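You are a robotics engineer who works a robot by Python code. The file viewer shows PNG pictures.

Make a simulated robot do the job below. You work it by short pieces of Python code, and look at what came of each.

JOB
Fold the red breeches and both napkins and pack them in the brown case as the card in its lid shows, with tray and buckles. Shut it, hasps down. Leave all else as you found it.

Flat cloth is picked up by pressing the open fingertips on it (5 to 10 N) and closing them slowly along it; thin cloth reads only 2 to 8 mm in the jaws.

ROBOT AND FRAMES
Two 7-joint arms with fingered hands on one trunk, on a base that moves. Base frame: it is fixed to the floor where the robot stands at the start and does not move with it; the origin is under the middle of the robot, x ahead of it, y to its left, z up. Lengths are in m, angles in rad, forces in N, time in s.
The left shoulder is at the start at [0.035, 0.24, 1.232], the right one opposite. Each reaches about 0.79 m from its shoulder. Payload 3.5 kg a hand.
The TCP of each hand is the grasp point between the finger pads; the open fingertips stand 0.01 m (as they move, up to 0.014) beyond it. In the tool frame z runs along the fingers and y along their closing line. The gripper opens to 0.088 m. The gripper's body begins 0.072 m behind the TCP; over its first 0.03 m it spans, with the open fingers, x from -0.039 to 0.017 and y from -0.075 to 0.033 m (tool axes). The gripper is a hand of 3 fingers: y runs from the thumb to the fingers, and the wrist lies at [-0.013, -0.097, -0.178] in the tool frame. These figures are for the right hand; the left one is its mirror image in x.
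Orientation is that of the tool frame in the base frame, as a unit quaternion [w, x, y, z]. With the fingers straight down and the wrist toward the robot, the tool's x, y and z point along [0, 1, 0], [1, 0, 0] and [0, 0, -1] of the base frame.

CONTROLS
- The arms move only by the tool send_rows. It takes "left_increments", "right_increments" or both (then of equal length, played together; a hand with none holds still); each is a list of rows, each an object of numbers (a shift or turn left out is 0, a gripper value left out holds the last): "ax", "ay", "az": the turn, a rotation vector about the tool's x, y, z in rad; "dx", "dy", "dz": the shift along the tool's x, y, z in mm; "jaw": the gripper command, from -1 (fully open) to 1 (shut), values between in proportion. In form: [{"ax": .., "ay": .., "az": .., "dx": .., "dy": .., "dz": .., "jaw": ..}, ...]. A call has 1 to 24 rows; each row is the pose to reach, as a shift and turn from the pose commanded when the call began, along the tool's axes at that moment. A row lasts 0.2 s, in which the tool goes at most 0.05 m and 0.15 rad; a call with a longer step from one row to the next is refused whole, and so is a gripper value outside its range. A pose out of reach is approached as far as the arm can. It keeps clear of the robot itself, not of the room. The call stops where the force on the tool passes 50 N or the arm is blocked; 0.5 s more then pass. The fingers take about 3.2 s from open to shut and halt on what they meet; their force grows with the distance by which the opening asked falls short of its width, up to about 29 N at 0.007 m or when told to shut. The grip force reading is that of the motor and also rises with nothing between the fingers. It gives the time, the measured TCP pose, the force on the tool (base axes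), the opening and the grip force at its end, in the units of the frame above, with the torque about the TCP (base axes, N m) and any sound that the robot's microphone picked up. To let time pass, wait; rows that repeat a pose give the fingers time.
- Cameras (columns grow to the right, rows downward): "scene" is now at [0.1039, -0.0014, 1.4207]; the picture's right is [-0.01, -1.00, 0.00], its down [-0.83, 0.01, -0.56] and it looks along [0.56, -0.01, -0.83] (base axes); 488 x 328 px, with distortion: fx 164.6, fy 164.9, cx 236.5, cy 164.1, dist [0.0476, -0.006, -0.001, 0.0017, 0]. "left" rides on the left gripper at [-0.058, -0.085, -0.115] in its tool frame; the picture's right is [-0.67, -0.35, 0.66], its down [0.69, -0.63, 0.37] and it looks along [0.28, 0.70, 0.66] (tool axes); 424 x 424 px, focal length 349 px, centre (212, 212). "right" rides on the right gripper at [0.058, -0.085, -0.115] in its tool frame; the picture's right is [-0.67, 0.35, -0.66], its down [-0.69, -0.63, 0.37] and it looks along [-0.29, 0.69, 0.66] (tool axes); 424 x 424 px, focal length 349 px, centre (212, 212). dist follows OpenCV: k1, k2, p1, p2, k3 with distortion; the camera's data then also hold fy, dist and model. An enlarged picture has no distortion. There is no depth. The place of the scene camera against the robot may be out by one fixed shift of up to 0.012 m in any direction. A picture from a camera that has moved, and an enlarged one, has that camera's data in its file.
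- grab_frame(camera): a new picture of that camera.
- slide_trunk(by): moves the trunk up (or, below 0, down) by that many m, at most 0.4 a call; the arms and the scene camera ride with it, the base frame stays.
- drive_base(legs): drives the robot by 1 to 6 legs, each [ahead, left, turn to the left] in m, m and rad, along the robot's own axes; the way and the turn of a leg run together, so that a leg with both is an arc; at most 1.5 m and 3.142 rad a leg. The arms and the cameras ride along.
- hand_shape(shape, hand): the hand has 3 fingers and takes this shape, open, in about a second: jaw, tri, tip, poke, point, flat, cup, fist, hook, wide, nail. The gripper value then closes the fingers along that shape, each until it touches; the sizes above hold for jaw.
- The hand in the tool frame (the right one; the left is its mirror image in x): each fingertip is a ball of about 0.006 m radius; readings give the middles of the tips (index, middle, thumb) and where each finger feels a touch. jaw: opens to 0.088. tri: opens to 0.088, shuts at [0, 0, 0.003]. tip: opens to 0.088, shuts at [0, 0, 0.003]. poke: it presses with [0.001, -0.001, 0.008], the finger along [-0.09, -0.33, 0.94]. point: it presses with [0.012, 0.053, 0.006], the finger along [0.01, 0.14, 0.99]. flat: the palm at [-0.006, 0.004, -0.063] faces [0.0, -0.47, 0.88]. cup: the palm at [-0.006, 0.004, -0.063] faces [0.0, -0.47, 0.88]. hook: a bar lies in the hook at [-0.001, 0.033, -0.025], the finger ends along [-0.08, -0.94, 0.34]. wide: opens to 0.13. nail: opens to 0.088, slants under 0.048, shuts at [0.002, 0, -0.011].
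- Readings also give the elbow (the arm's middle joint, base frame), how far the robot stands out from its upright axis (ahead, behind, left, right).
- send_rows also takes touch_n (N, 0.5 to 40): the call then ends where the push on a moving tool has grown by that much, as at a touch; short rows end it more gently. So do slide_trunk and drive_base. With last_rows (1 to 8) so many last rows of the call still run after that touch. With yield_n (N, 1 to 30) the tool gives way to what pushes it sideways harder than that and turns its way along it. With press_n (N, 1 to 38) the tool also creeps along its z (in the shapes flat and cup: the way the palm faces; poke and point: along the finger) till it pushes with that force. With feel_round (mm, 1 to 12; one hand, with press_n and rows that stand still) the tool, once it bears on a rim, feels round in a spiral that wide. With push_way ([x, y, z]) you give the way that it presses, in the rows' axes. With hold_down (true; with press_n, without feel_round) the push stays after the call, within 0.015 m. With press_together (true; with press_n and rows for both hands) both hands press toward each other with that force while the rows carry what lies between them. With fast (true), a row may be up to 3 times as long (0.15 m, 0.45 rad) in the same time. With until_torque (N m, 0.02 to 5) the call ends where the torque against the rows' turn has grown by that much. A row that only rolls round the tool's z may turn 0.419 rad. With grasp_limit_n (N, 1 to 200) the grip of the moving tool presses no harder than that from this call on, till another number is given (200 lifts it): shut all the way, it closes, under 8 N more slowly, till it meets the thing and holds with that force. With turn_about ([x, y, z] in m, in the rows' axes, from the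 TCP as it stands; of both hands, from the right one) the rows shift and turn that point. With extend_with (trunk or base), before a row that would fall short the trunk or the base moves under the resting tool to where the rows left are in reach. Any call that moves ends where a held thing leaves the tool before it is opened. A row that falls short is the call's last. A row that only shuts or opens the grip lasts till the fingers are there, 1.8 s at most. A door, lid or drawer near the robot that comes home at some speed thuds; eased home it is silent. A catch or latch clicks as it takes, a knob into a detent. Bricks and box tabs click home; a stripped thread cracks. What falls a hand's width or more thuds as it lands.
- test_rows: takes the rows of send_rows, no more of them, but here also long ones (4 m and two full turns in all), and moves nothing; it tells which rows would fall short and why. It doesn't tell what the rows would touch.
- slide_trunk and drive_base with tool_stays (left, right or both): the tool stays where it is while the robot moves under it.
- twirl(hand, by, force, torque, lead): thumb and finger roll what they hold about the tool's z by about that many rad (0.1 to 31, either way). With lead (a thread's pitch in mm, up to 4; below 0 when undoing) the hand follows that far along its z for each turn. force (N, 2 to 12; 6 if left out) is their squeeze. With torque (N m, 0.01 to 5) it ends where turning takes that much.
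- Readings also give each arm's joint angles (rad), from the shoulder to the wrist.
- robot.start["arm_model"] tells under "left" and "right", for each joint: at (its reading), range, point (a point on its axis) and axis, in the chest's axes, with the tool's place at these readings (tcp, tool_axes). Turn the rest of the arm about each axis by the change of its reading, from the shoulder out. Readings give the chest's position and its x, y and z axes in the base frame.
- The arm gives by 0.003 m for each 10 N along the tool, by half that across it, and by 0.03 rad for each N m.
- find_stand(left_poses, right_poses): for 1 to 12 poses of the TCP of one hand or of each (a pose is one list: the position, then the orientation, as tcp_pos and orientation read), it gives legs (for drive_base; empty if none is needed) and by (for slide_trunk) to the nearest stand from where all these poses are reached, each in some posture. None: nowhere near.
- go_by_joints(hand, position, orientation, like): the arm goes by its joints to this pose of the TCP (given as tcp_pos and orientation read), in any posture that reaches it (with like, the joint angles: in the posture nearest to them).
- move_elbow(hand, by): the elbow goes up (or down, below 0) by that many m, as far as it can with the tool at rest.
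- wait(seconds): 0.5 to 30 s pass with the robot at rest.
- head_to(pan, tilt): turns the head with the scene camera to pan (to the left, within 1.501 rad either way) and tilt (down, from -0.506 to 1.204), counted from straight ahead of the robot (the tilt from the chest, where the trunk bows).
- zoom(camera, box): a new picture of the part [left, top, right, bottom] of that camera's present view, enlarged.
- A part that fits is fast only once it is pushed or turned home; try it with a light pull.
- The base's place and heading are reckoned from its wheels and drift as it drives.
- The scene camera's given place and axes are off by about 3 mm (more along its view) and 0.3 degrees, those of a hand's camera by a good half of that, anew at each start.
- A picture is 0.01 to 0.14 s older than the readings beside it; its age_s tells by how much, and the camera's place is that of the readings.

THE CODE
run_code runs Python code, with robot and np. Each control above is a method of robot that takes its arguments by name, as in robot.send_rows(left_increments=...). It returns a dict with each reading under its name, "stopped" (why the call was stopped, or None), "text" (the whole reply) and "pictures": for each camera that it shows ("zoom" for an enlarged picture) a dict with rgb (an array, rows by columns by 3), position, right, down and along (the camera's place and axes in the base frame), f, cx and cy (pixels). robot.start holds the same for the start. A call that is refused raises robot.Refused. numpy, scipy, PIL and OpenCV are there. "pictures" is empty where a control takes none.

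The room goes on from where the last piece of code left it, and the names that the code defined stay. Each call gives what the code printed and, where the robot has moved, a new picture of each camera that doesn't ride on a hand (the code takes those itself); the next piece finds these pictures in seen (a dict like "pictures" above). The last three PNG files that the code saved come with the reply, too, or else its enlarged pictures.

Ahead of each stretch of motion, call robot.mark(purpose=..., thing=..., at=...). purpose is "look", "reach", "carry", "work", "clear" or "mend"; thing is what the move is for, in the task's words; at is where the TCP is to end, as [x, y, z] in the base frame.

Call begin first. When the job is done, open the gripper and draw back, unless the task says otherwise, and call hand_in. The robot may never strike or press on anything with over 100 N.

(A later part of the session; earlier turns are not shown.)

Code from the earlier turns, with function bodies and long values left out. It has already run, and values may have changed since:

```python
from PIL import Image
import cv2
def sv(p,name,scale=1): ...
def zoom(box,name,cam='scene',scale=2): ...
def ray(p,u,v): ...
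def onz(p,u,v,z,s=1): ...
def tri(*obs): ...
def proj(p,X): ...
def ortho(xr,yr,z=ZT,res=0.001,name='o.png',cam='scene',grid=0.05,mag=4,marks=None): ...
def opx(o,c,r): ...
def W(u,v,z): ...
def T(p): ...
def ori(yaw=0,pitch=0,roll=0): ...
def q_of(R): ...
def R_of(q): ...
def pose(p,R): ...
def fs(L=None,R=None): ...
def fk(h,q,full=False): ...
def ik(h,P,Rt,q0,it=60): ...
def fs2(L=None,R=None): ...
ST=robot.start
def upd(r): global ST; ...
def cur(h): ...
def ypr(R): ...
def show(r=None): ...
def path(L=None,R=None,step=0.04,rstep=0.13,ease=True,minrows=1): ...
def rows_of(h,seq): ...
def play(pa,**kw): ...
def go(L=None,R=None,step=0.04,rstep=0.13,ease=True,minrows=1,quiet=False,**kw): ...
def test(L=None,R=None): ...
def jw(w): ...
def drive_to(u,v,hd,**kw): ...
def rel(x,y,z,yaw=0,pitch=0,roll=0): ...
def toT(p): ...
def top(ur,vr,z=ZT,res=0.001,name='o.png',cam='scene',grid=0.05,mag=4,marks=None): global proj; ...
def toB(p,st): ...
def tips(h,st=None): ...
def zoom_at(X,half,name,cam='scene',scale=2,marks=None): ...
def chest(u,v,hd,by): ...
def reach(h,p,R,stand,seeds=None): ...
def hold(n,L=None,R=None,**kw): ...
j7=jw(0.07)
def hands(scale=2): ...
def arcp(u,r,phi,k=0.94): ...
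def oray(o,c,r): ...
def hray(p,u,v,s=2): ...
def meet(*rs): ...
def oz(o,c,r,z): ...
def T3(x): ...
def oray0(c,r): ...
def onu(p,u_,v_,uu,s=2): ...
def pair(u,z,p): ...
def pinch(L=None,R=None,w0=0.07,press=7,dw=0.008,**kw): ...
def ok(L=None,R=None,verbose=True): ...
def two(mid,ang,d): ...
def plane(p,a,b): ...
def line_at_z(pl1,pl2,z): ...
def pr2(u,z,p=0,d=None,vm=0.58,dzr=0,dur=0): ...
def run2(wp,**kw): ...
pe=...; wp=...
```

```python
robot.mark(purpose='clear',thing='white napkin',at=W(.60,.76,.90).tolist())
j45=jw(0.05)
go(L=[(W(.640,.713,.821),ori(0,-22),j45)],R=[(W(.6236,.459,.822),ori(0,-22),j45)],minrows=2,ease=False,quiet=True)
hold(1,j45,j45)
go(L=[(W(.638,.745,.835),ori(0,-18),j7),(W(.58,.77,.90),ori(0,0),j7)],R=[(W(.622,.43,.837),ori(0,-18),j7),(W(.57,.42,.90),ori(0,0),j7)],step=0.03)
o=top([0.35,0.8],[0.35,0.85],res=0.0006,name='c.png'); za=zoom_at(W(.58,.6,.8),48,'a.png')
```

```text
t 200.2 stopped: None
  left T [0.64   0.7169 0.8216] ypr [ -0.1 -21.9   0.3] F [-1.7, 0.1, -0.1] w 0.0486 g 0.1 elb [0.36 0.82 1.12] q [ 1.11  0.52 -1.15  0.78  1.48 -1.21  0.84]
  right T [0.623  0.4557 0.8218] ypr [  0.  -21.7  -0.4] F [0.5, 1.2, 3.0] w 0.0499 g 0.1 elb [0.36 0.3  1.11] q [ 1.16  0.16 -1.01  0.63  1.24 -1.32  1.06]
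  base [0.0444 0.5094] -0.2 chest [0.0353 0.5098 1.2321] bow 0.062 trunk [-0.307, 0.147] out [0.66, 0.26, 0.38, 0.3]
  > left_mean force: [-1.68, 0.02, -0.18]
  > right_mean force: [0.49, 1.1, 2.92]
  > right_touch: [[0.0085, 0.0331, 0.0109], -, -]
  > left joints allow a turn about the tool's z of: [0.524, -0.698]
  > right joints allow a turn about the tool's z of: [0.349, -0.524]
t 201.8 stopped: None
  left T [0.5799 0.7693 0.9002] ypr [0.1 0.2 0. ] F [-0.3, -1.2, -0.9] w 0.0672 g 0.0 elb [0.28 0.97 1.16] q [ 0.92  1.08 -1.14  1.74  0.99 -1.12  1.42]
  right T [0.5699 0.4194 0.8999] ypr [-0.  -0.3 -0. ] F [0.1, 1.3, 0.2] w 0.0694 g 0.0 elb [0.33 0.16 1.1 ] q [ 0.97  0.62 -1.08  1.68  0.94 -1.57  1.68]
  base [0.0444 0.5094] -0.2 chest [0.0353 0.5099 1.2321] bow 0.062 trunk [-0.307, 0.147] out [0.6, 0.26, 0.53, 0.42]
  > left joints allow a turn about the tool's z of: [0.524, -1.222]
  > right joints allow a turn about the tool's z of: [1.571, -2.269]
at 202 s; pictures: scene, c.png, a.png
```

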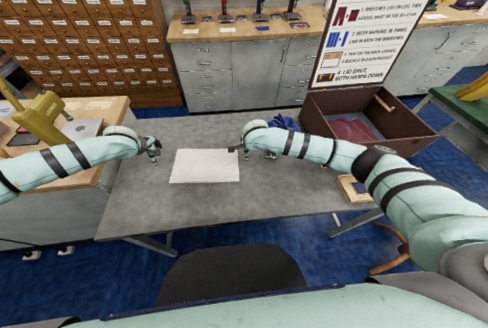

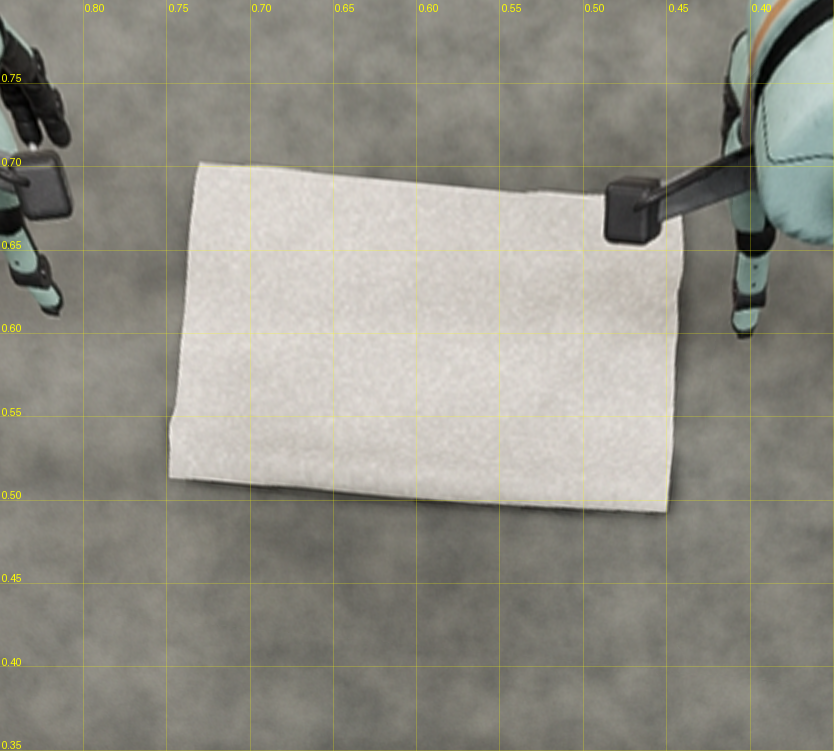

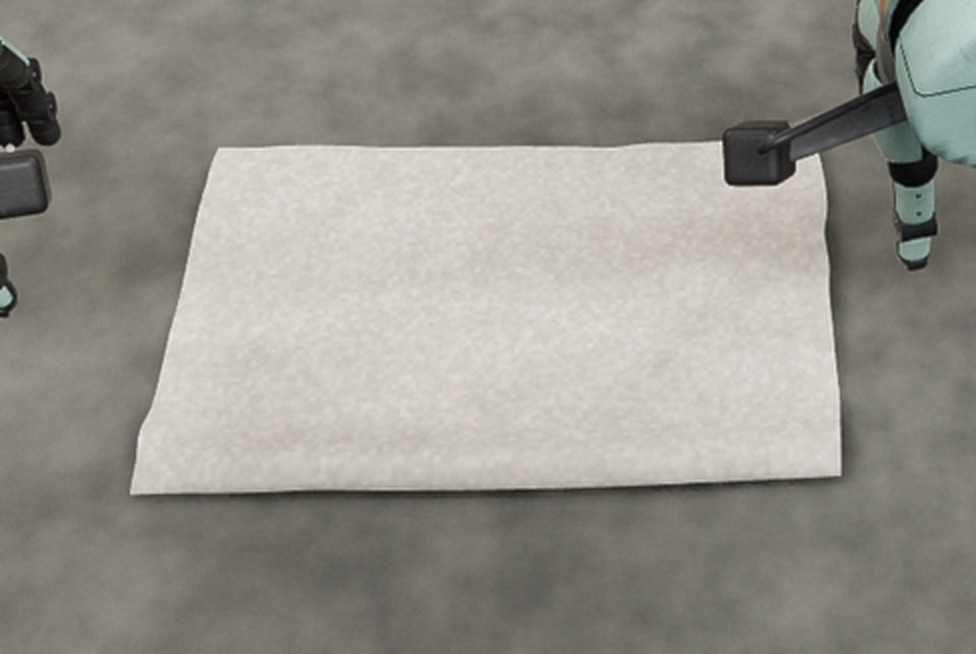

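```python
g=cv2.GaussianBlur(o['raw'].mean(2).astype(np.float32),(0,0),3);Image.fromarray(np.clip((g-195)*8,0,255).astype(np.uint8)).save('a.png')
j65=jw(0.066)
pL=(.604,.687);pR=(.591,.497)
L=[(W(.598,.70,.86),ori(-4,0),j65),(W(*pL,.818),ori(-4,1),j65)]
R=[(W(.586,.485,.86),ori(-4,0),j65),(W(*pR,.818),ori(-4,1),j65)]
robot.mark(purpose='reach',thing='white napkin',at=W(*pL,.81).tolist())
if ok(L,R):
    go(L,R,quiet=True);hold(6,True,True,press_n=7)
    print([T(x) for x in tips('left')],[T(x) for x in tips('right')])
```

```text
t 205.3 stopped: None
  left T [0.603  0.6867 0.8097] ypr [-4.3  0.5  0.3] F [0.7, -1.7, 10.4] w 0.0666 g 0.1 elb [0.31 0.89 1.09] q [ 0.9   0.72 -1.2   1.4   0.77 -1.    1.37]
  right T [0.5916 0.4973 0.8109] ypr [-4.   0.6  0.1] F [1.3, 0.1, 6.1] w 0.0669 g 0.1 elb [0.33 0.26 1.06] q [ 1.    0.26 -1.2   1.16  0.71 -1.34  1.72]
  base [0.0444 0.5094] -0.2 chest [0.0328 0.5093 1.2318] bow 0.06 trunk [-0.307, 0.147] out [0.62, 0.26, 0.45, 0.32]
  > left_mean force: [-0.19, -1.39, 3.68]
  > right_mean force: [1.06, 0.69, 2.94]
  > left joints allow a turn about the tool's z of: [0.524, -1.745]
  > right joints allow a turn about the tool's z of: [0.873, -0.873]
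[array([0.6421, 0.6792, 0.8066]), array([0.643 , 0.6924, 0.8067]), array([0.5632, 0.69  , 0.8068])] [array([0.6304, 0.4998, 0.8075]), array([0.6307, 0.486 , 0.8085]), array([0.5512, 0.5002, 0.8076])]
at 205 s; pictures: scene, a.png
```

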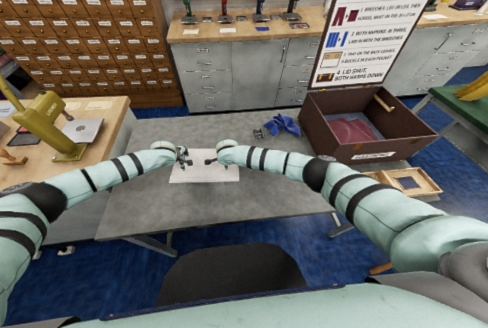

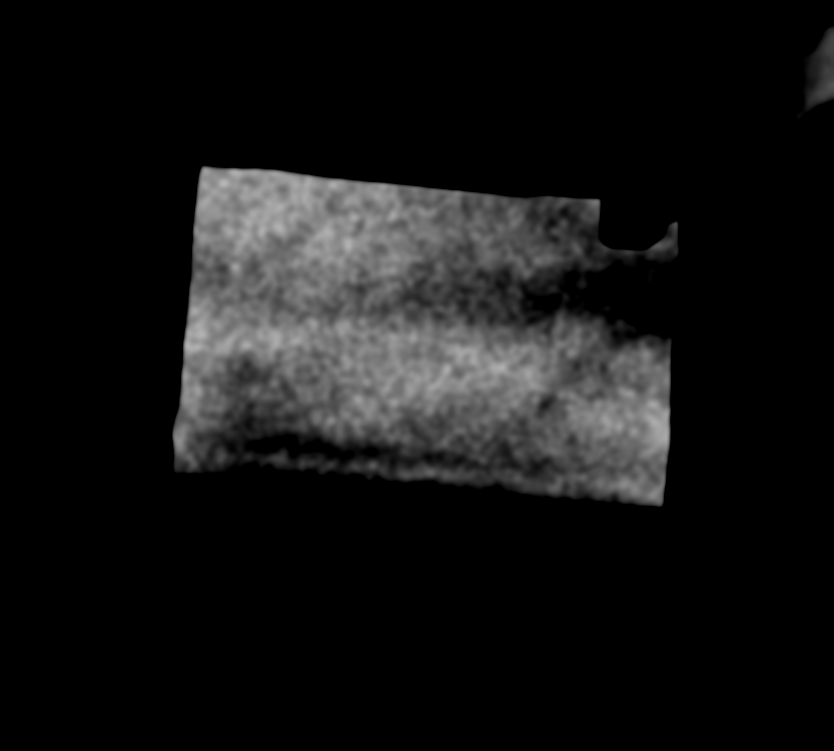

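```python
robot.mark(purpose='work',thing='white napkin',at=W(*pL,.93).tolist())
r=pinch(L=0,R=0,w0=0.066,press=7,dw=0.011)
hp=hands(); o=top([0.35,0.8],[0.35,0.85],res=0.0006,name='c.png')
```

```text
t 206.9 stopped: stopped in row 2 (left hand): the held thing left the tool; the commanded pose is now the measured one
  left T [0.6031 0.6874 0.8097] ypr [-4.3  0.5  0.3] F [0.7, -1.5, 2.3] w 0.0509 g 0.0 elb [0.31 0.89 1.09] q [ 0.9   0.73 -1.2   1.4   0.77 -1.    1.37]
  right T [0.5923 0.4976 0.8118] ypr [-4.   1.   0.1] F [0.9, 0.1, 3.4] w 0.0362 g 0.1 elb [0.33 0.26 1.06] q [ 1.    0.26 -1.2   1.17  0.7  -1.35  1.73]
  base [0.0444 0.5094] -0.2 chest [0.0335 0.5097 1.2317] bow 0.061 trunk [-0.307, 0.148] out [0.62, 0.26, 0.45, 0.32]
  > left_mean force: [-2.52, -0.69, 6.06]
  > right_mean force: [1.3, 0.35, 5.12]
  > left joints allow a turn about the tool's z of: [0.524, -1.745]
  > right joints allow a turn about the tool's z of: [0.873, -0.873]
  > stopped in row 2 (left hand): the held thing left the tool; the commanded pose is now the measured one
at 208 s; pictures: scene, a.png, b.png, c.png
```

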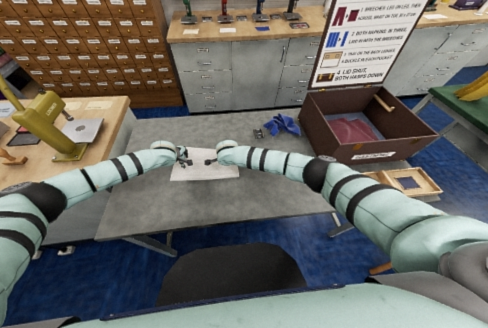

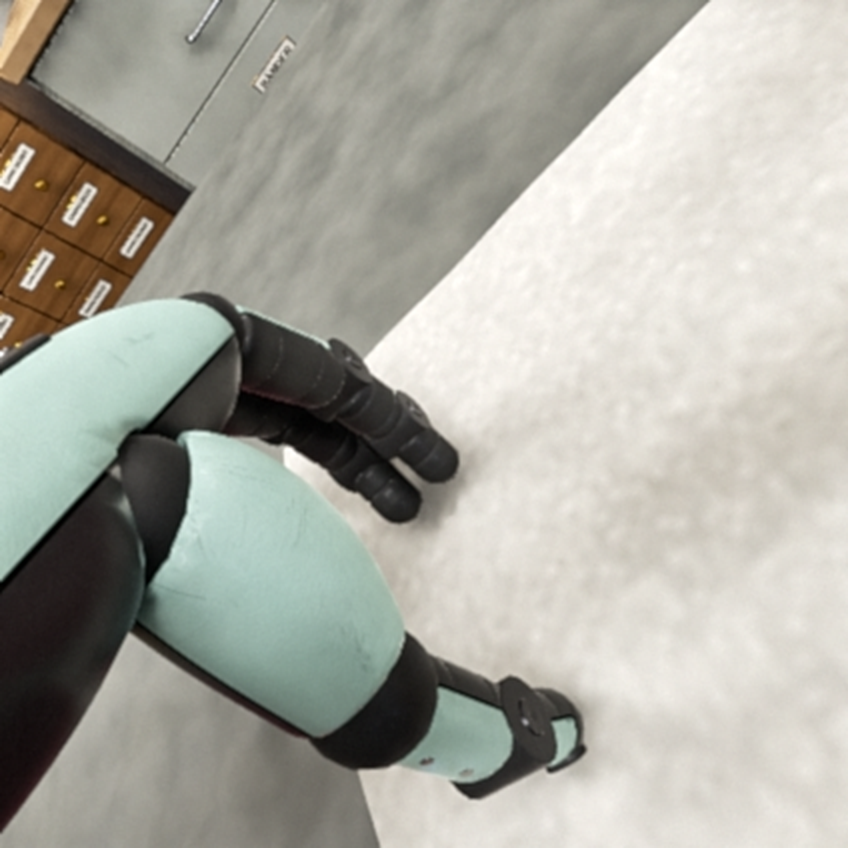

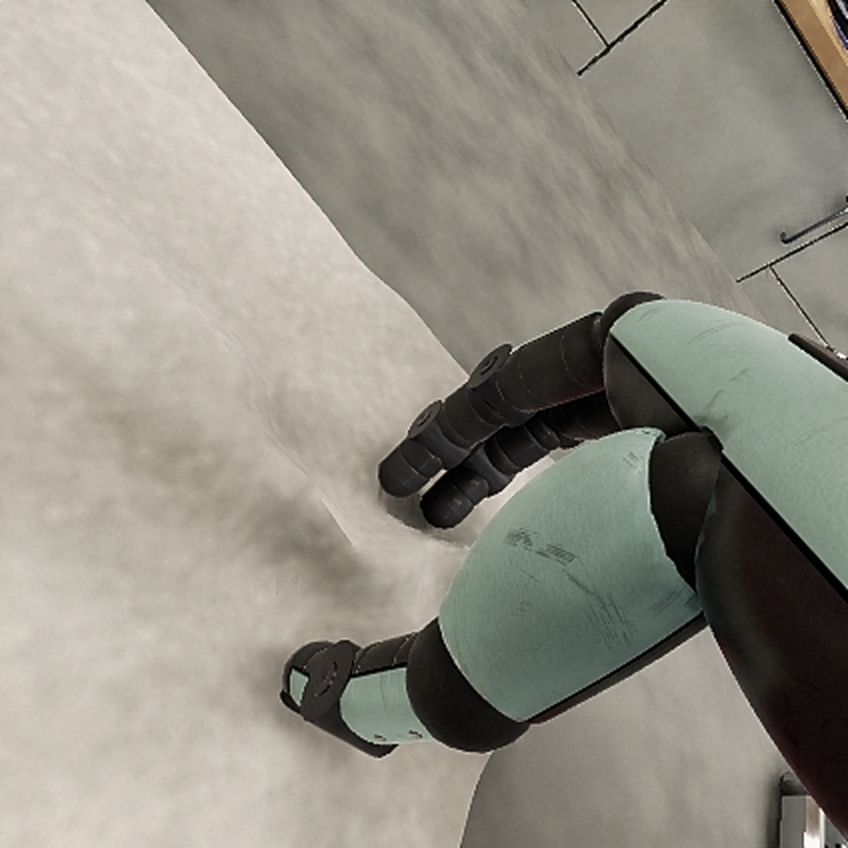

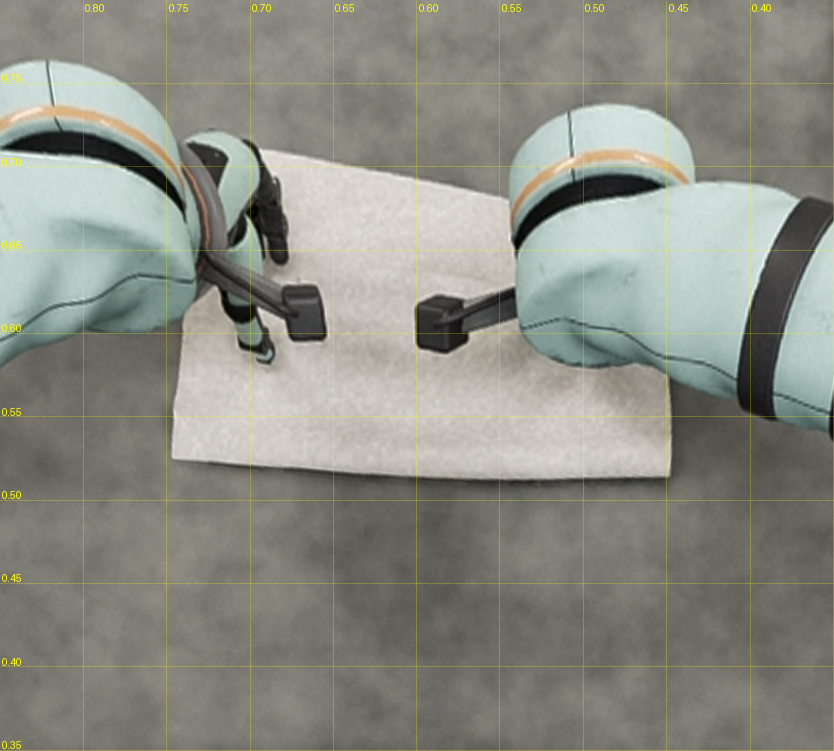

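```python
robot.mark(purpose='mend',thing='white napkin',at=W(.612,.687,.81).tolist())
print(ST['left_fingertips'],ST['right_fingertips'])
go(L=[(W(.605,.687,.819),ori(-4,0)),],minrows=2,ease=False,quiet=True)
go(L=[(W(.612,.687,.817),ori(-4,-1.5),j65),],minrows=3,ease=False,quiet=True)
hold(6,True,None,press_n=8)
print([T(x) for x in tips('left')],[T(x) for x in tips('right')])
```

```text
[[-0.0044, 0.0293, 0.0034], [0.0087, 0.0276, 0.0032], [0.0001, -0.0371, 0.0017]] [[0.005, 0.0277, 0.0037], [-0.0091, 0.0278, 0.0048], [0.0002, -0.0245, 0.0038]]
t 211.5 stopped: None
  left T [0.6122 0.6867 0.8094] ypr [-3.8 -1.  -0.1] F [-2.2, -0.8, 9.2] w 0.0659 g 0.0 elb [0.32 0.88 1.09] q [ 0.92  0.7  -1.2   1.33  0.83 -0.98  1.31]
  right T [0.5917 0.4971 0.8111] ypr [-4.  1. -0.] F [0.6, 0.9, 3.2] w 0.0186 g 0.7 elb [0.33 0.26 1.06] q [ 1.    0.26 -1.2   1.16  0.7  -1.34  1.73]
  base [0.0444 0.5094] -0.2 chest [0.0326 0.5093 1.2318] bow 0.06 trunk [-0.307, 0.148] out [0.63, 0.26, 0.44, 0.32]
  > left_mean force: [-1.61, -0.77, 3.61]
  > right_mean force: [0.51, 0.75, 2.83]
  > left joints allow a turn about the tool's z of: [0.349, -1.571]
[array([0.6512, 0.6793, 0.8059]), array([0.6512, 0.693 , 0.8063]), array([0.573 , 0.6891, 0.8073])] [array([0.6062, 0.5014, 0.8093]), array([0.6045, 0.4872, 0.8076]), array([0.577 , 0.4984, 0.8102])]
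at 212 s; pictures: scene
```

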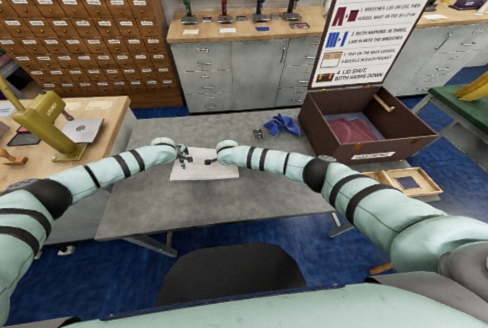

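```python
hp=hands(); o=top([0.35,0.8],[0.35,0.85],res=0.0006,name='c.png')
```

```text
at 212 s; pictures: a.png, b.png, c.png
```

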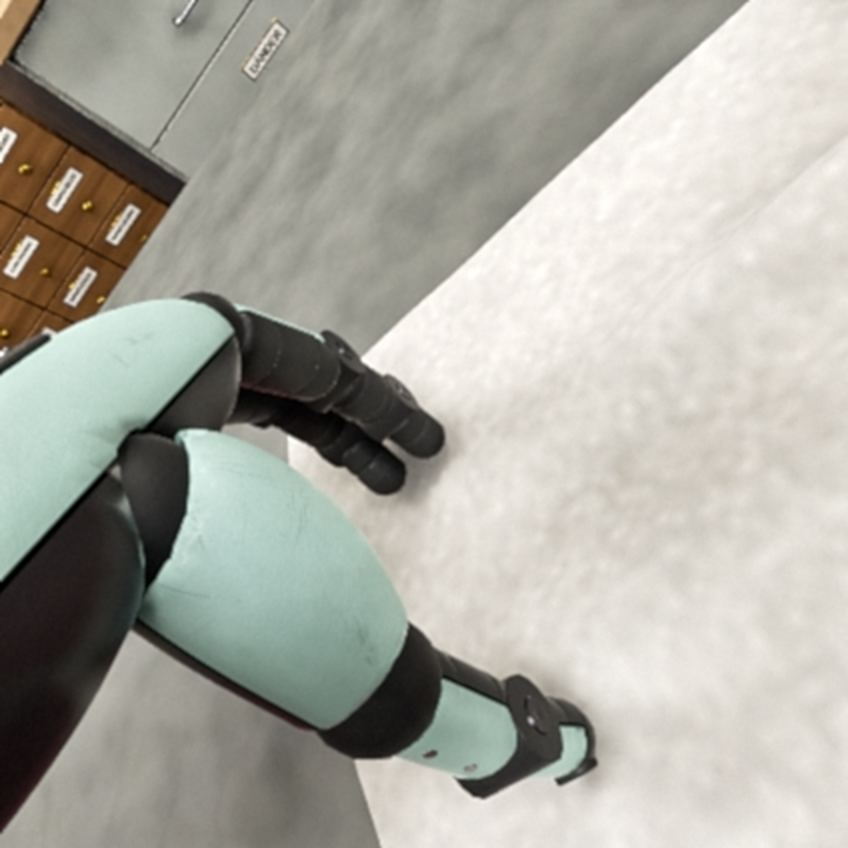

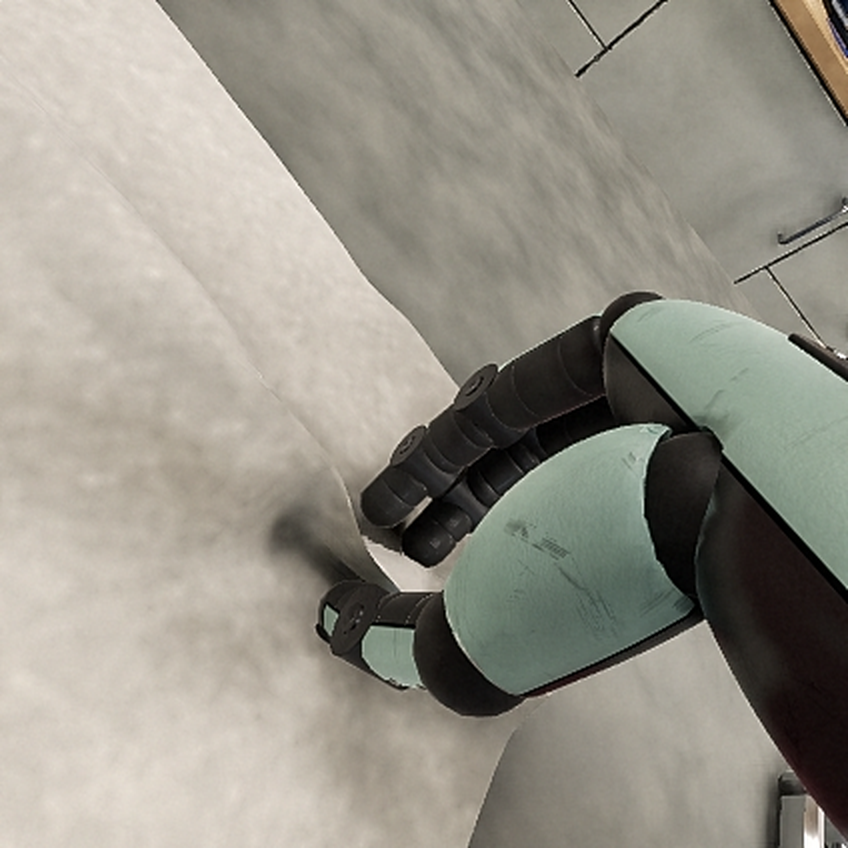

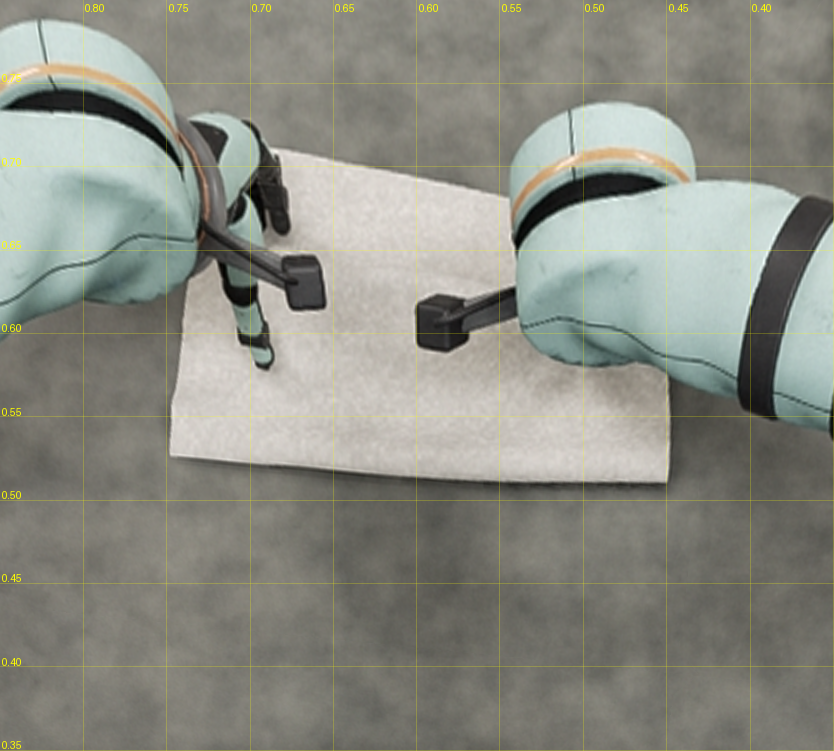

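```python
robot.mark(purpose='mend',thing='white napkin',at=W(.592,.497,.81).tolist())
go(R=[(W(.592,.497,.824),ori(-4,0))],minrows=2,ease=False,quiet=True)
hold(1,None,j65)
go(R=[(W(.591,.497,.816),ori(-4,-0.5),j65)],minrows=2,ease=False,quiet=True)
hold(7,True,True,press_n=10)
print([T(x) for x in tips('left')],[T(x) for x in tips('right')])
hp=hands(); o=top([0.35,0.8],[0.35,0.85],res=0.0006,name='c.png')
```

```text
t 213.8 stopped: None
  left T [0.6123 0.6867 0.8098] ypr [-3.8 -0.6 -0.1] F [-3.2, -0.4, 8.8] w 0.0666 g 0.1 elb [0.32 0.88 1.09] q [ 0.92  0.7  -1.2   1.34  0.83 -0.98  1.32]
  right T [0.5923 0.4975 0.822 ] ypr [-4.   0.1 -0.1] F [0.5, 0.8, -0.9] w 0.0662 g 0.0 elb [0.34 0.26 1.07] q [ 1.    0.27 -1.18  1.19  0.74 -1.38  1.72]
  base [0.0444 0.5094] -0.2 chest [0.0326 0.5093 1.2317] bow 0.06 trunk [-0.307, 0.148] out [0.63, 0.26, 0.44, 0.32]
  > left_mean force: [-3.33, -0.53, 9.3]
  > right_mean force: [0.47, 0.8, -0.97]
  > right joints allow a turn about the tool's z of: [0.873, -0.873]
t 216.6 stopped: None
  left T [0.6122 0.6869 0.81  ] ypr [-3.8 -0.6  0. ] F [-1.3, -0.7, 10.4] w 0.0669 g 0.1 elb [0.32 0.88 1.09] q [ 0.92  0.7  -1.2   1.33  0.83 -0.98  1.31]
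  right T [0.5917 0.4968 0.8105] ypr [-4.1  0.3 -0.1] F [0.4, -0.2, 11.4] w 0.0656 g 0.1 elb [0.33 0.26 1.06] q [ 1.    0.25 -1.19  1.14  0.71 -1.34  1.7 ]
  base [0.0444 0.5094] -0.2 chest [0.0308 0.509  1.2318] bow 0.059 trunk [-0.307, 0.148] out [0.63, 0.26, 0.44, 0.32]
  > left_mean force: [-1.96, -0.74, 9.73]
  > right_mean force: [0.48, 0.76, 7.27]
  > left joints allow a turn about the tool's z of: [0.349, -1.571]
  > right joints allow a turn about the tool's z of: [0.873, -0.873]
[array([0.6512, 0.6795, 0.8068]), array([0.6521, 0.6933, 0.8068]), array([0.5729, 0.6893, 0.8076])] [array([0.6311, 0.4992, 0.8083]), array([0.6301, 0.4842, 0.8079]), array([0.5517, 0.4992, 0.8077])]
at 217 s; pictures: scene, a.png, b.png, c.png
```

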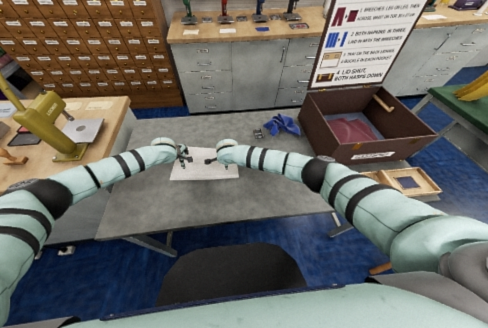

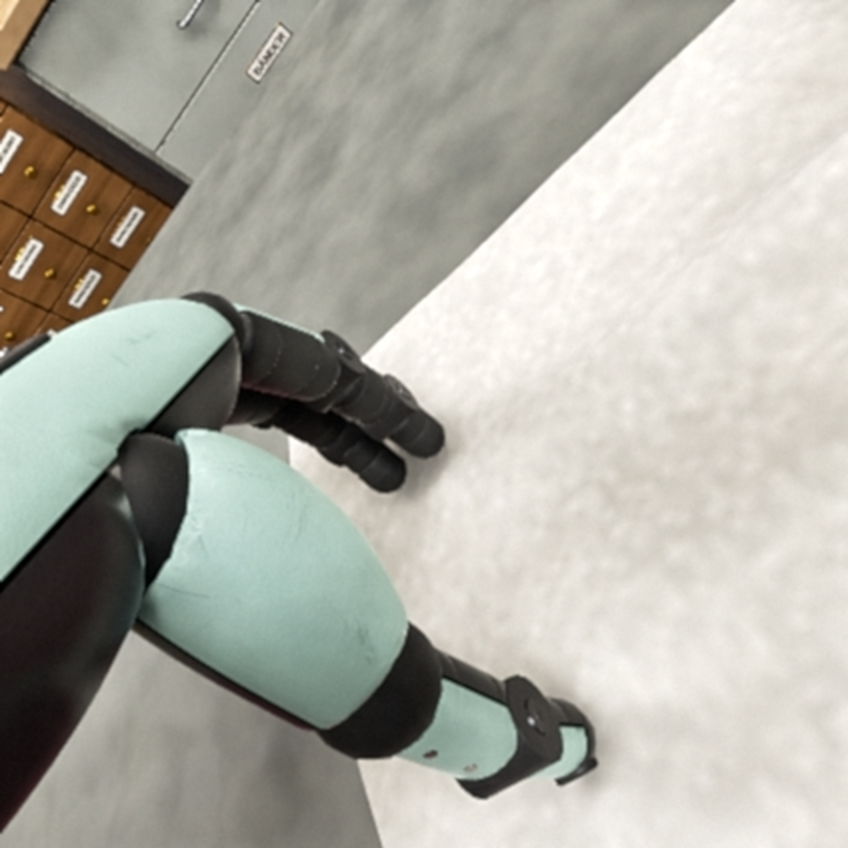

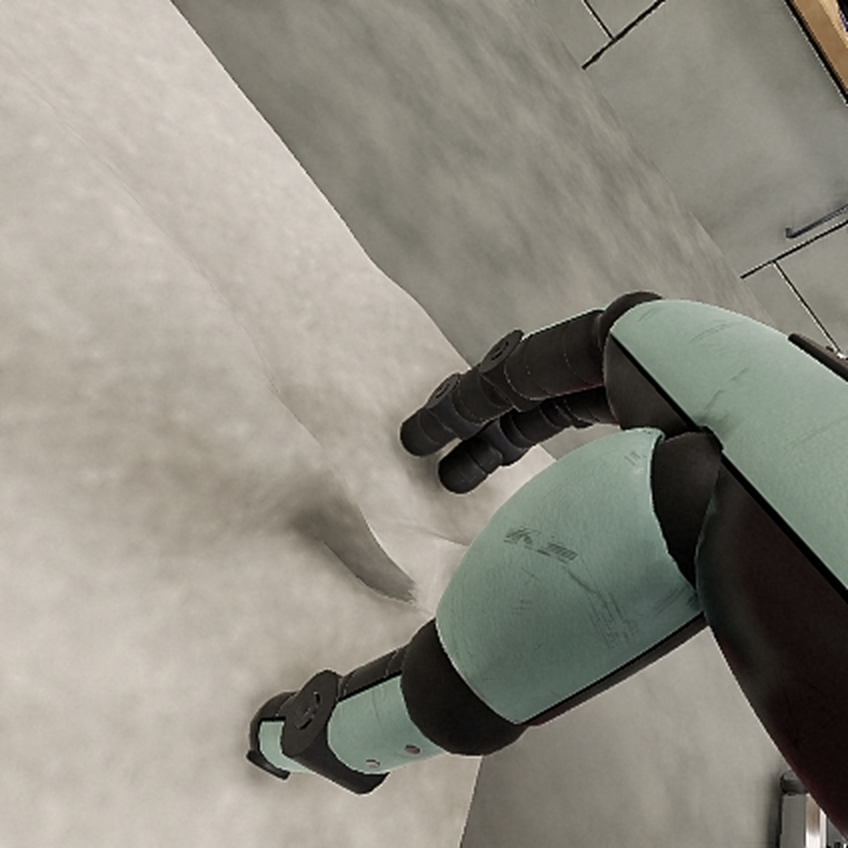

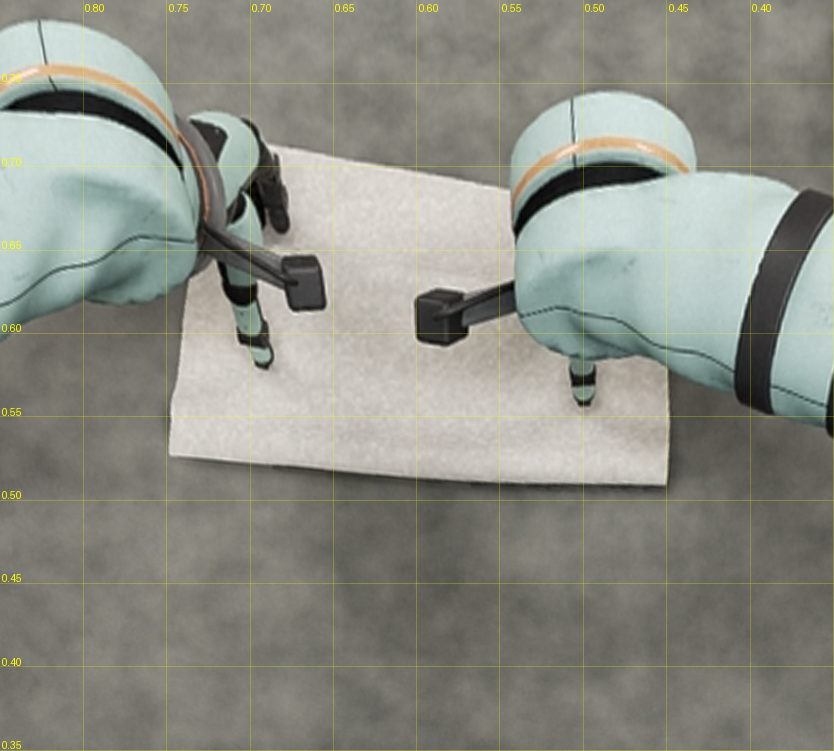

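```python
robot.mark(purpose='work',thing='white napkin',at=W(.612,.687,.81).tolist())
hold(2,1.0,1.0,press_n=10)
print(ST['left_fingertips'],ST['right_fingertips'])
hp=hands(); o=top([0.35,0.8],[0.35,0.85],res=0.0006,name='c.png')
```

```text
t 220.6 stopped: None
  left T [0.6115 0.6872 0.8095] ypr [-3.7 -1.5 -0.3] F [-1.9, -0.2, 10.6] w 0.0 g 29.0 elb [0.32 0.88 1.09] q [ 0.93  0.7  -1.2   1.32  0.86 -0.98  1.3 ]
  right T [0.5913 0.4974 0.8112] ypr [-3.8 -0.5  0.1] F [0.2, 0.3, 8.4] w 0.0 g 29.3 elb [0.34 0.26 1.06] q [ 1.    0.25 -1.18  1.15  0.73 -1.34  1.69]
  base [0.0444 0.5094] -0.2 chest [0.0318 0.5094 1.2317] bow 0.06 trunk [-0.307, 0.148] out [0.61, 0.26, 0.44, 0.32]
  > left_mean force: [-1.31, -0.96, 8.74]
  > right_mean force: [-0.12, 1.4, 8.61]
  > left joints allow a turn about the tool's z of: [0.349, -1.571]
  > right joints allow a turn about the tool's z of: [0.873, -0.873]
[[-0.0048, 0.0006, 0.0016], [0.0091, 0.0012, 0.0029], [0.0001, -0.0108, 0.0019]] [[0.0053, 0.0011, 0.0027], [-0.009, 0.0011, 0.0029], [-0.0001, -0.0112, 0.0028]]
at 221 s; pictures: scene, a.png, b.png, c.png
```

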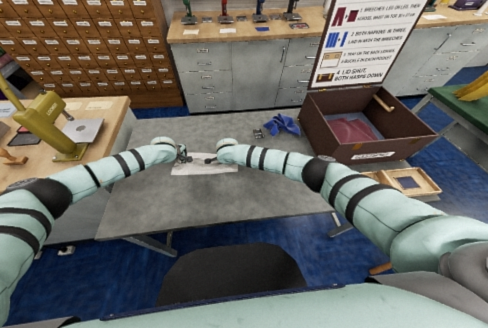

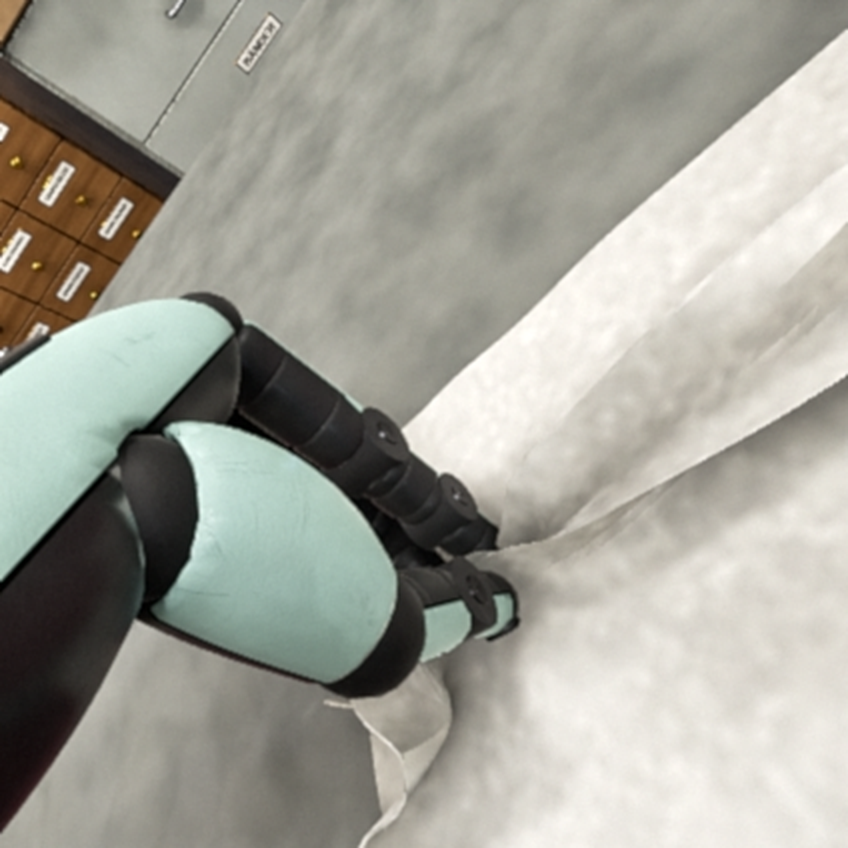

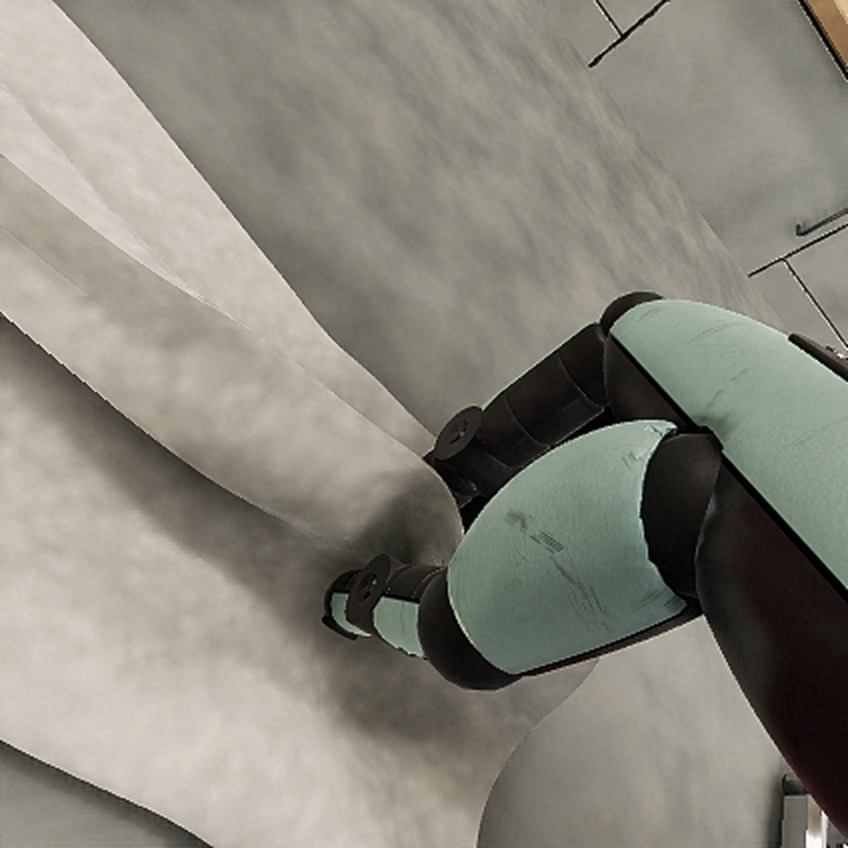

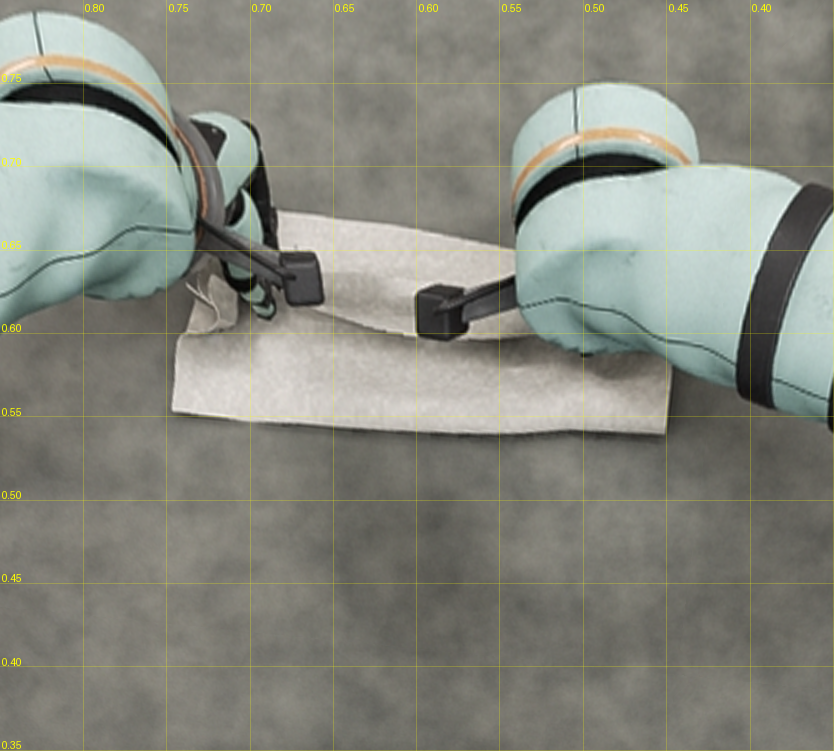

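```python
robot.mark(purpose='carry',thing='white napkin',at=W(.60,.687,.95).tolist())
go(L=[(W(.611,.687,.86),ori(-4,2)),(W(.60,.688,.96),ori(0,12))],R=[(W(.592,.497,.86),ori(-4,2)),(W(.60,.496,.96),ori(0,12))],step=0.025)
hp=hands(); zz=zoom_at(W(.6,.59,.93),50,'c.png')
```

```text
t 223.5 stopped: None
  left T [0.6004 0.6877 0.9546] ypr [-0.1 11.6  0.2] F [0.3, -1.2, -0.9] w 0.0 g 28.7 elb [0.3  0.93 1.14] q [ 0.94  0.92 -1.04  1.84  0.8  -1.37  1.64]
  right T [0.5997 0.4954 0.9557] ypr [-0.2 12.1  0. ] F [2.1, 2.0, -0.6] w 0.0 g 29.2 elb [0.35 0.22 1.1 ] q [ 1.06  0.42 -1.07  1.6   0.76 -1.67  1.8 ]
  base [0.0444 0.5094] -0.2 chest [0.0347 0.5099 1.2324] bow 0.062 trunk [-0.307, 0.148] out [0.59, 0.26, 0.5, 0.35]
  > left joints allow a turn about the tool's z of: [0.873, -1.92]
  > right joints allow a turn about the tool's z of: [1.396, -2.443]
at 224 s; pictures: scene, a.png, b.png, c.png
```

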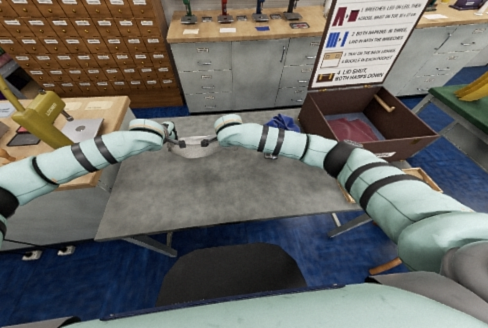

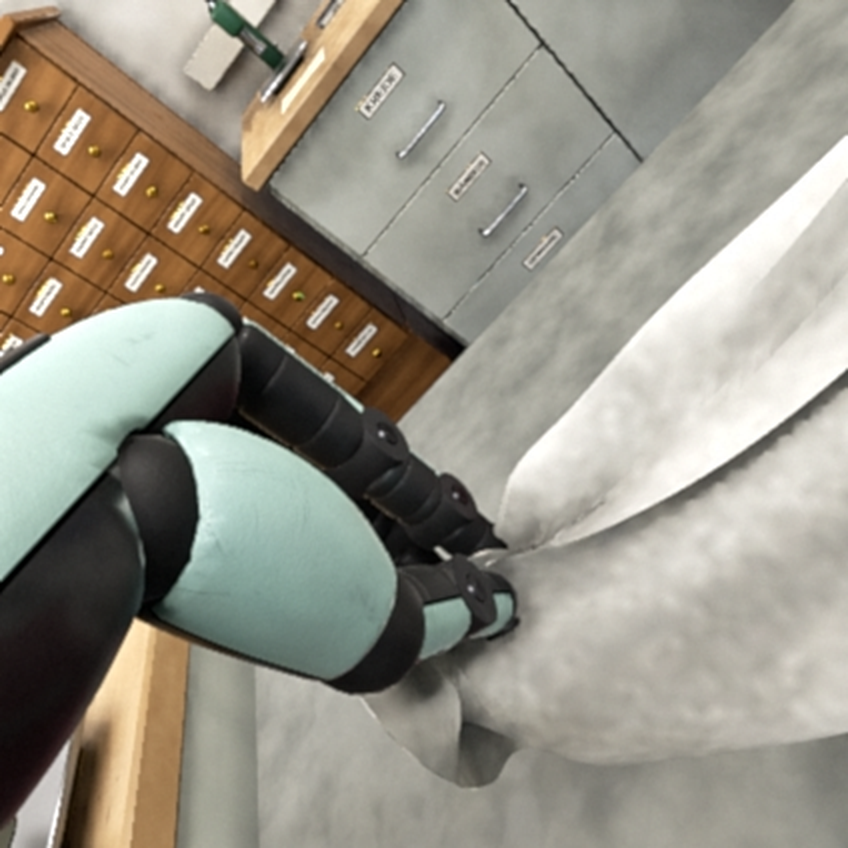

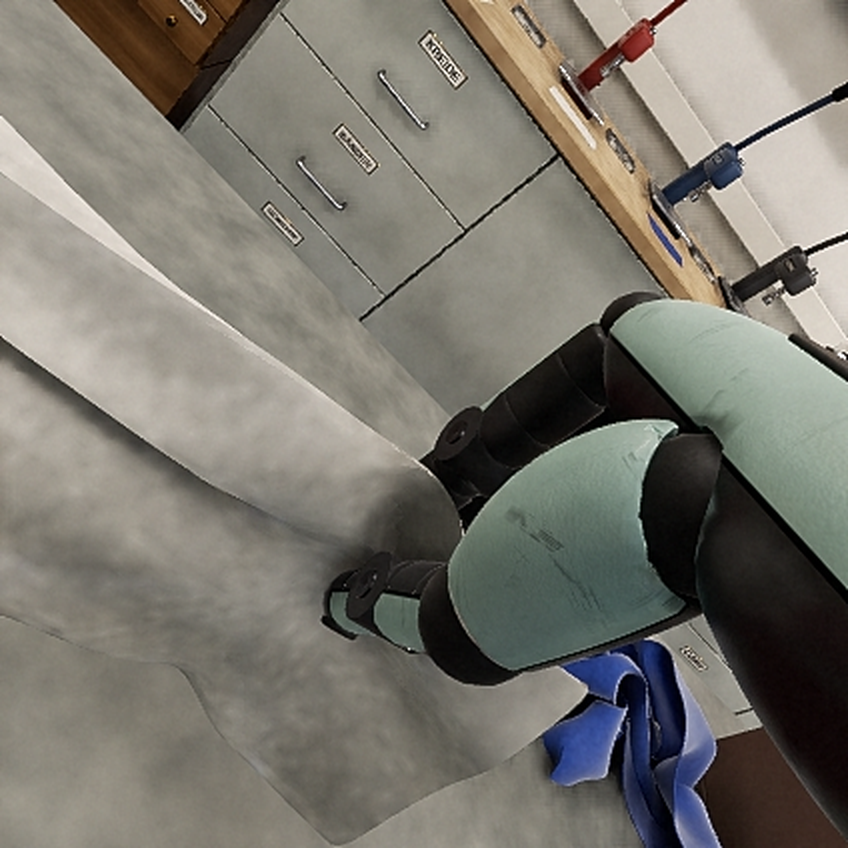

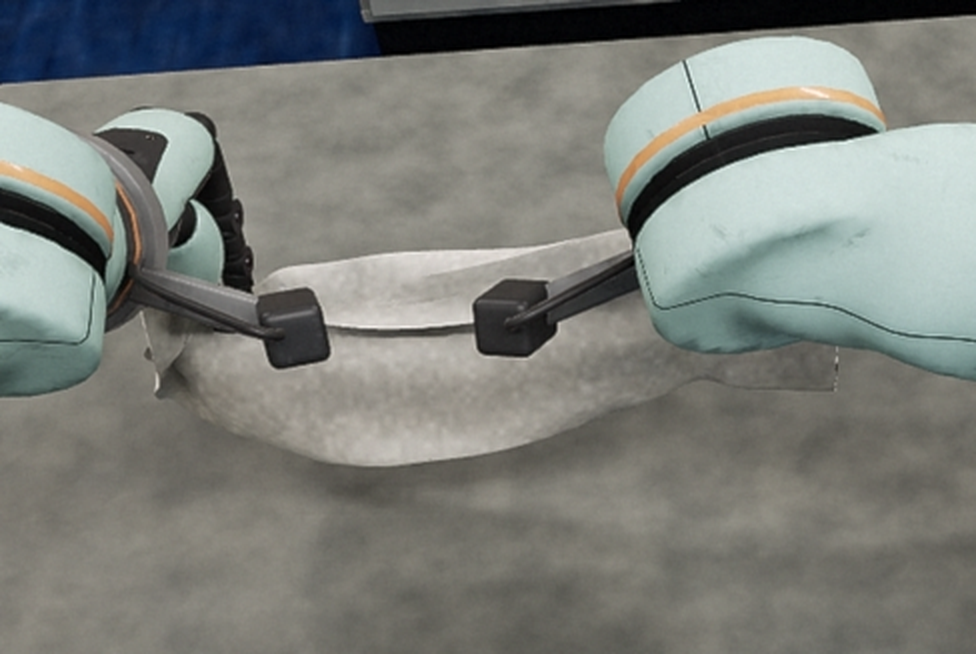

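```python
def ray_plane(r,pl):
    o,d=r;return (o+d*((pl[0]-o)@pl[1])/(d@pl[1])).round(3)
pn_=plane(hp['left'],(640,762),(848,735))
for px in[(260,440),(320,460),(380,466)]: print('near',ray_plane(hray(zz,*px),pn_))
pf_=plane(hp['left'],(640,325),(848,135))
for px in[(350,256),(450,250)]: print('far',ray_plane(hray(zz,*px),pf_))
prd=plane(hp['left'],(640,505),(848,372))
for px in[(340,326),(420,328)]: print('ridge',ray_plane(hray(zz,*px),prd))
print(meet(hray(zz,836,390),hray(hp['right'],337,846)),meet(hray(zz,697,379),hray(hp['right'],180,665)))
```

```text
near [0.557 0.678 0.921]
near [0.548 0.655 0.917]
near [0.531 0.628 0.933]
far [0.636 0.644 0.939]
far [0.641 0.605 0.934]
ridge [0.412 0.586 1.139]
ridge [0.382 0.56  1.169]
(array([0.5719, 0.4506, 0.9042]), [0.0021, 0.0021]) (array([0.5829, 0.5074, 0.9055]), [0.0016, 0.0016])
at 224 s; pictures: none, as the robot has not moved
```

```python
print('far probe',fs2(R=[(W(1.25,.3,.9),ori())]))
print('case',fs2(L=[(W(.64,-.022,.885),ori(0,-45)),(W(.71,-.022,.84),ori(0,-25))],R=[(W(.64,-.214,.885),ori(0,-45)),(W(.71,-.214,.84),ori(0,-25))]))
for st in[(0.10,0.03,-6,-.08),(0.11,0.02,-6,-.08),(0.12,0.02,-6,-.1),(0.11,0.04,-8,-.12)]:
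    print(st)
    for u_,z_,p_ in[(.63,.885,-45),(.70,.84,-25)]:
        print('  ',reach('left',W(u_,-.022,z_),ori(0,p_),st),'\n  ',reach('right',W(u_,-.214,z_),ori(0,p_),st))
```

```text
far probe ([[0.975, 0.15, 0.0]], array([1.02  , 0.6555]), 0, -0.3)
case ([[0.15, -0.525, 0.0]], array([ 0.1923, -0.0162]), 0, -0.2)
(0.1, 0.03, -6, -0.08)
   (0.7, np.float64(0.578), 0.59, 0.112, array([0.48, 0.19, 1.07]), array([ 1.4 ,  0.19, -0.79,  0.78,  1.84, -2.17,  1.6 ])) 
   (0.7, np.float64(0.56), 0.5, 0.151, array([ 0.41, -0.31,  1.05]), array([ 1.22,  0.5 , -0.61,  0.95,  1.86, -2.37,  1.26]))
   (0.7, np.float64(0.583), 0.56, 0.108, array([0.47, 0.18, 1.06]), array([ 1.37,  0.16, -0.84,  0.69,  1.35, -1.7 ,  1.33])) 
   (0.7, np.float64(0.566), 0.85, 0.153, array([ 0.41, -0.31,  1.06]), array([ 1.24,  0.53, -0.83,  0.89,  1.5 , -1.65,  0.89]))
(0.11, 0.02, -6, -0.08)
   (0.7, np.float64(0.565), 0.63, 0.119, array([0.49, 0.2 , 1.06]), array([ 1.34,  0.24, -0.79,  0.92,  1.89, -2.23,  1.69])) 
   (0.7, np.float64(0.55), 0.47, 0.153, array([ 0.42, -0.32,  1.05]), array([ 1.19,  0.51, -0.62,  1.04,  1.91, -2.4 ,  1.34]))
   (0.7, np.float64(0.57), 0.62, 0.115, array([0.48, 0.19, 1.05]), array([ 1.31,  0.21, -0.83,  0.85,  1.36, -1.77,  1.41])) 
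   (0.7, np.float64(0.556), 0.95, 0.155, array([ 0.42, -0.33,  1.05]), array([ 1.21,  0.55, -0.82,  0.98,  1.5 , -1.68,  0.96]))
(0.12, 0.02, -6, -0.1)
   (0.7, np.float64(0.548), 0.55, 0.126, array([0.51, 0.21, 1.04]), array([ 1.36,  0.3 , -0.81,  1.07,  2.  , -2.32,  1.85])) 
   (0.7, np.float64(0.532), 0.49, 0.166, array([ 0.43, -0.35,  1.04]), array([ 1.24,  0.64, -0.76,  1.18,  2.08, -2.37,  1.44]))
   (0.7, np.float64(0.552), 0.68, 0.123, array([0.5 , 0.21, 1.02]), array([ 1.31,  0.27, -0.83,  1.02,  1.43, -1.9 ,  1.54])) 
   (0.7, np.float64(0.536), 1.04, 0.165, array([ 0.43, -0.35,  1.04]), array([ 1.22,  0.63, -0.85,  1.14,  1.58, -1.75,  1.07]))
(0.11, 0.04, -8, -0.12)
   (0.7, np.float64(0.551), 0.51, 0.127, array([0.51, 0.21, 1.03]), array([ 1.42,  0.32, -0.81,  1.05,  2.06, -2.35,  1.9 ])) 
   (0.7, np.float64(0.543), 0.53, 0.165, array([ 0.42, -0.34,  1.05]), array([ 1.36,  0.65, -0.84,  1.11,  2.14, -2.33,  1.36]))
   (0.7, np.float64(0.554), 0.7, 0.125, array([0.51, 0.21, 1.02]), array([ 1.37,  0.29, -0.82,  1.02,  1.48, -1.94,  1.59])) 
   (0.7, np.float64(0.546), 1.02, 0.163, array([ 0.42, -0.33,  1.03]), array([ 1.3 ,  0.62, -0.85,  1.08,  1.62, -1.77,  1.02]))
at 224 s; pictures: scene
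```

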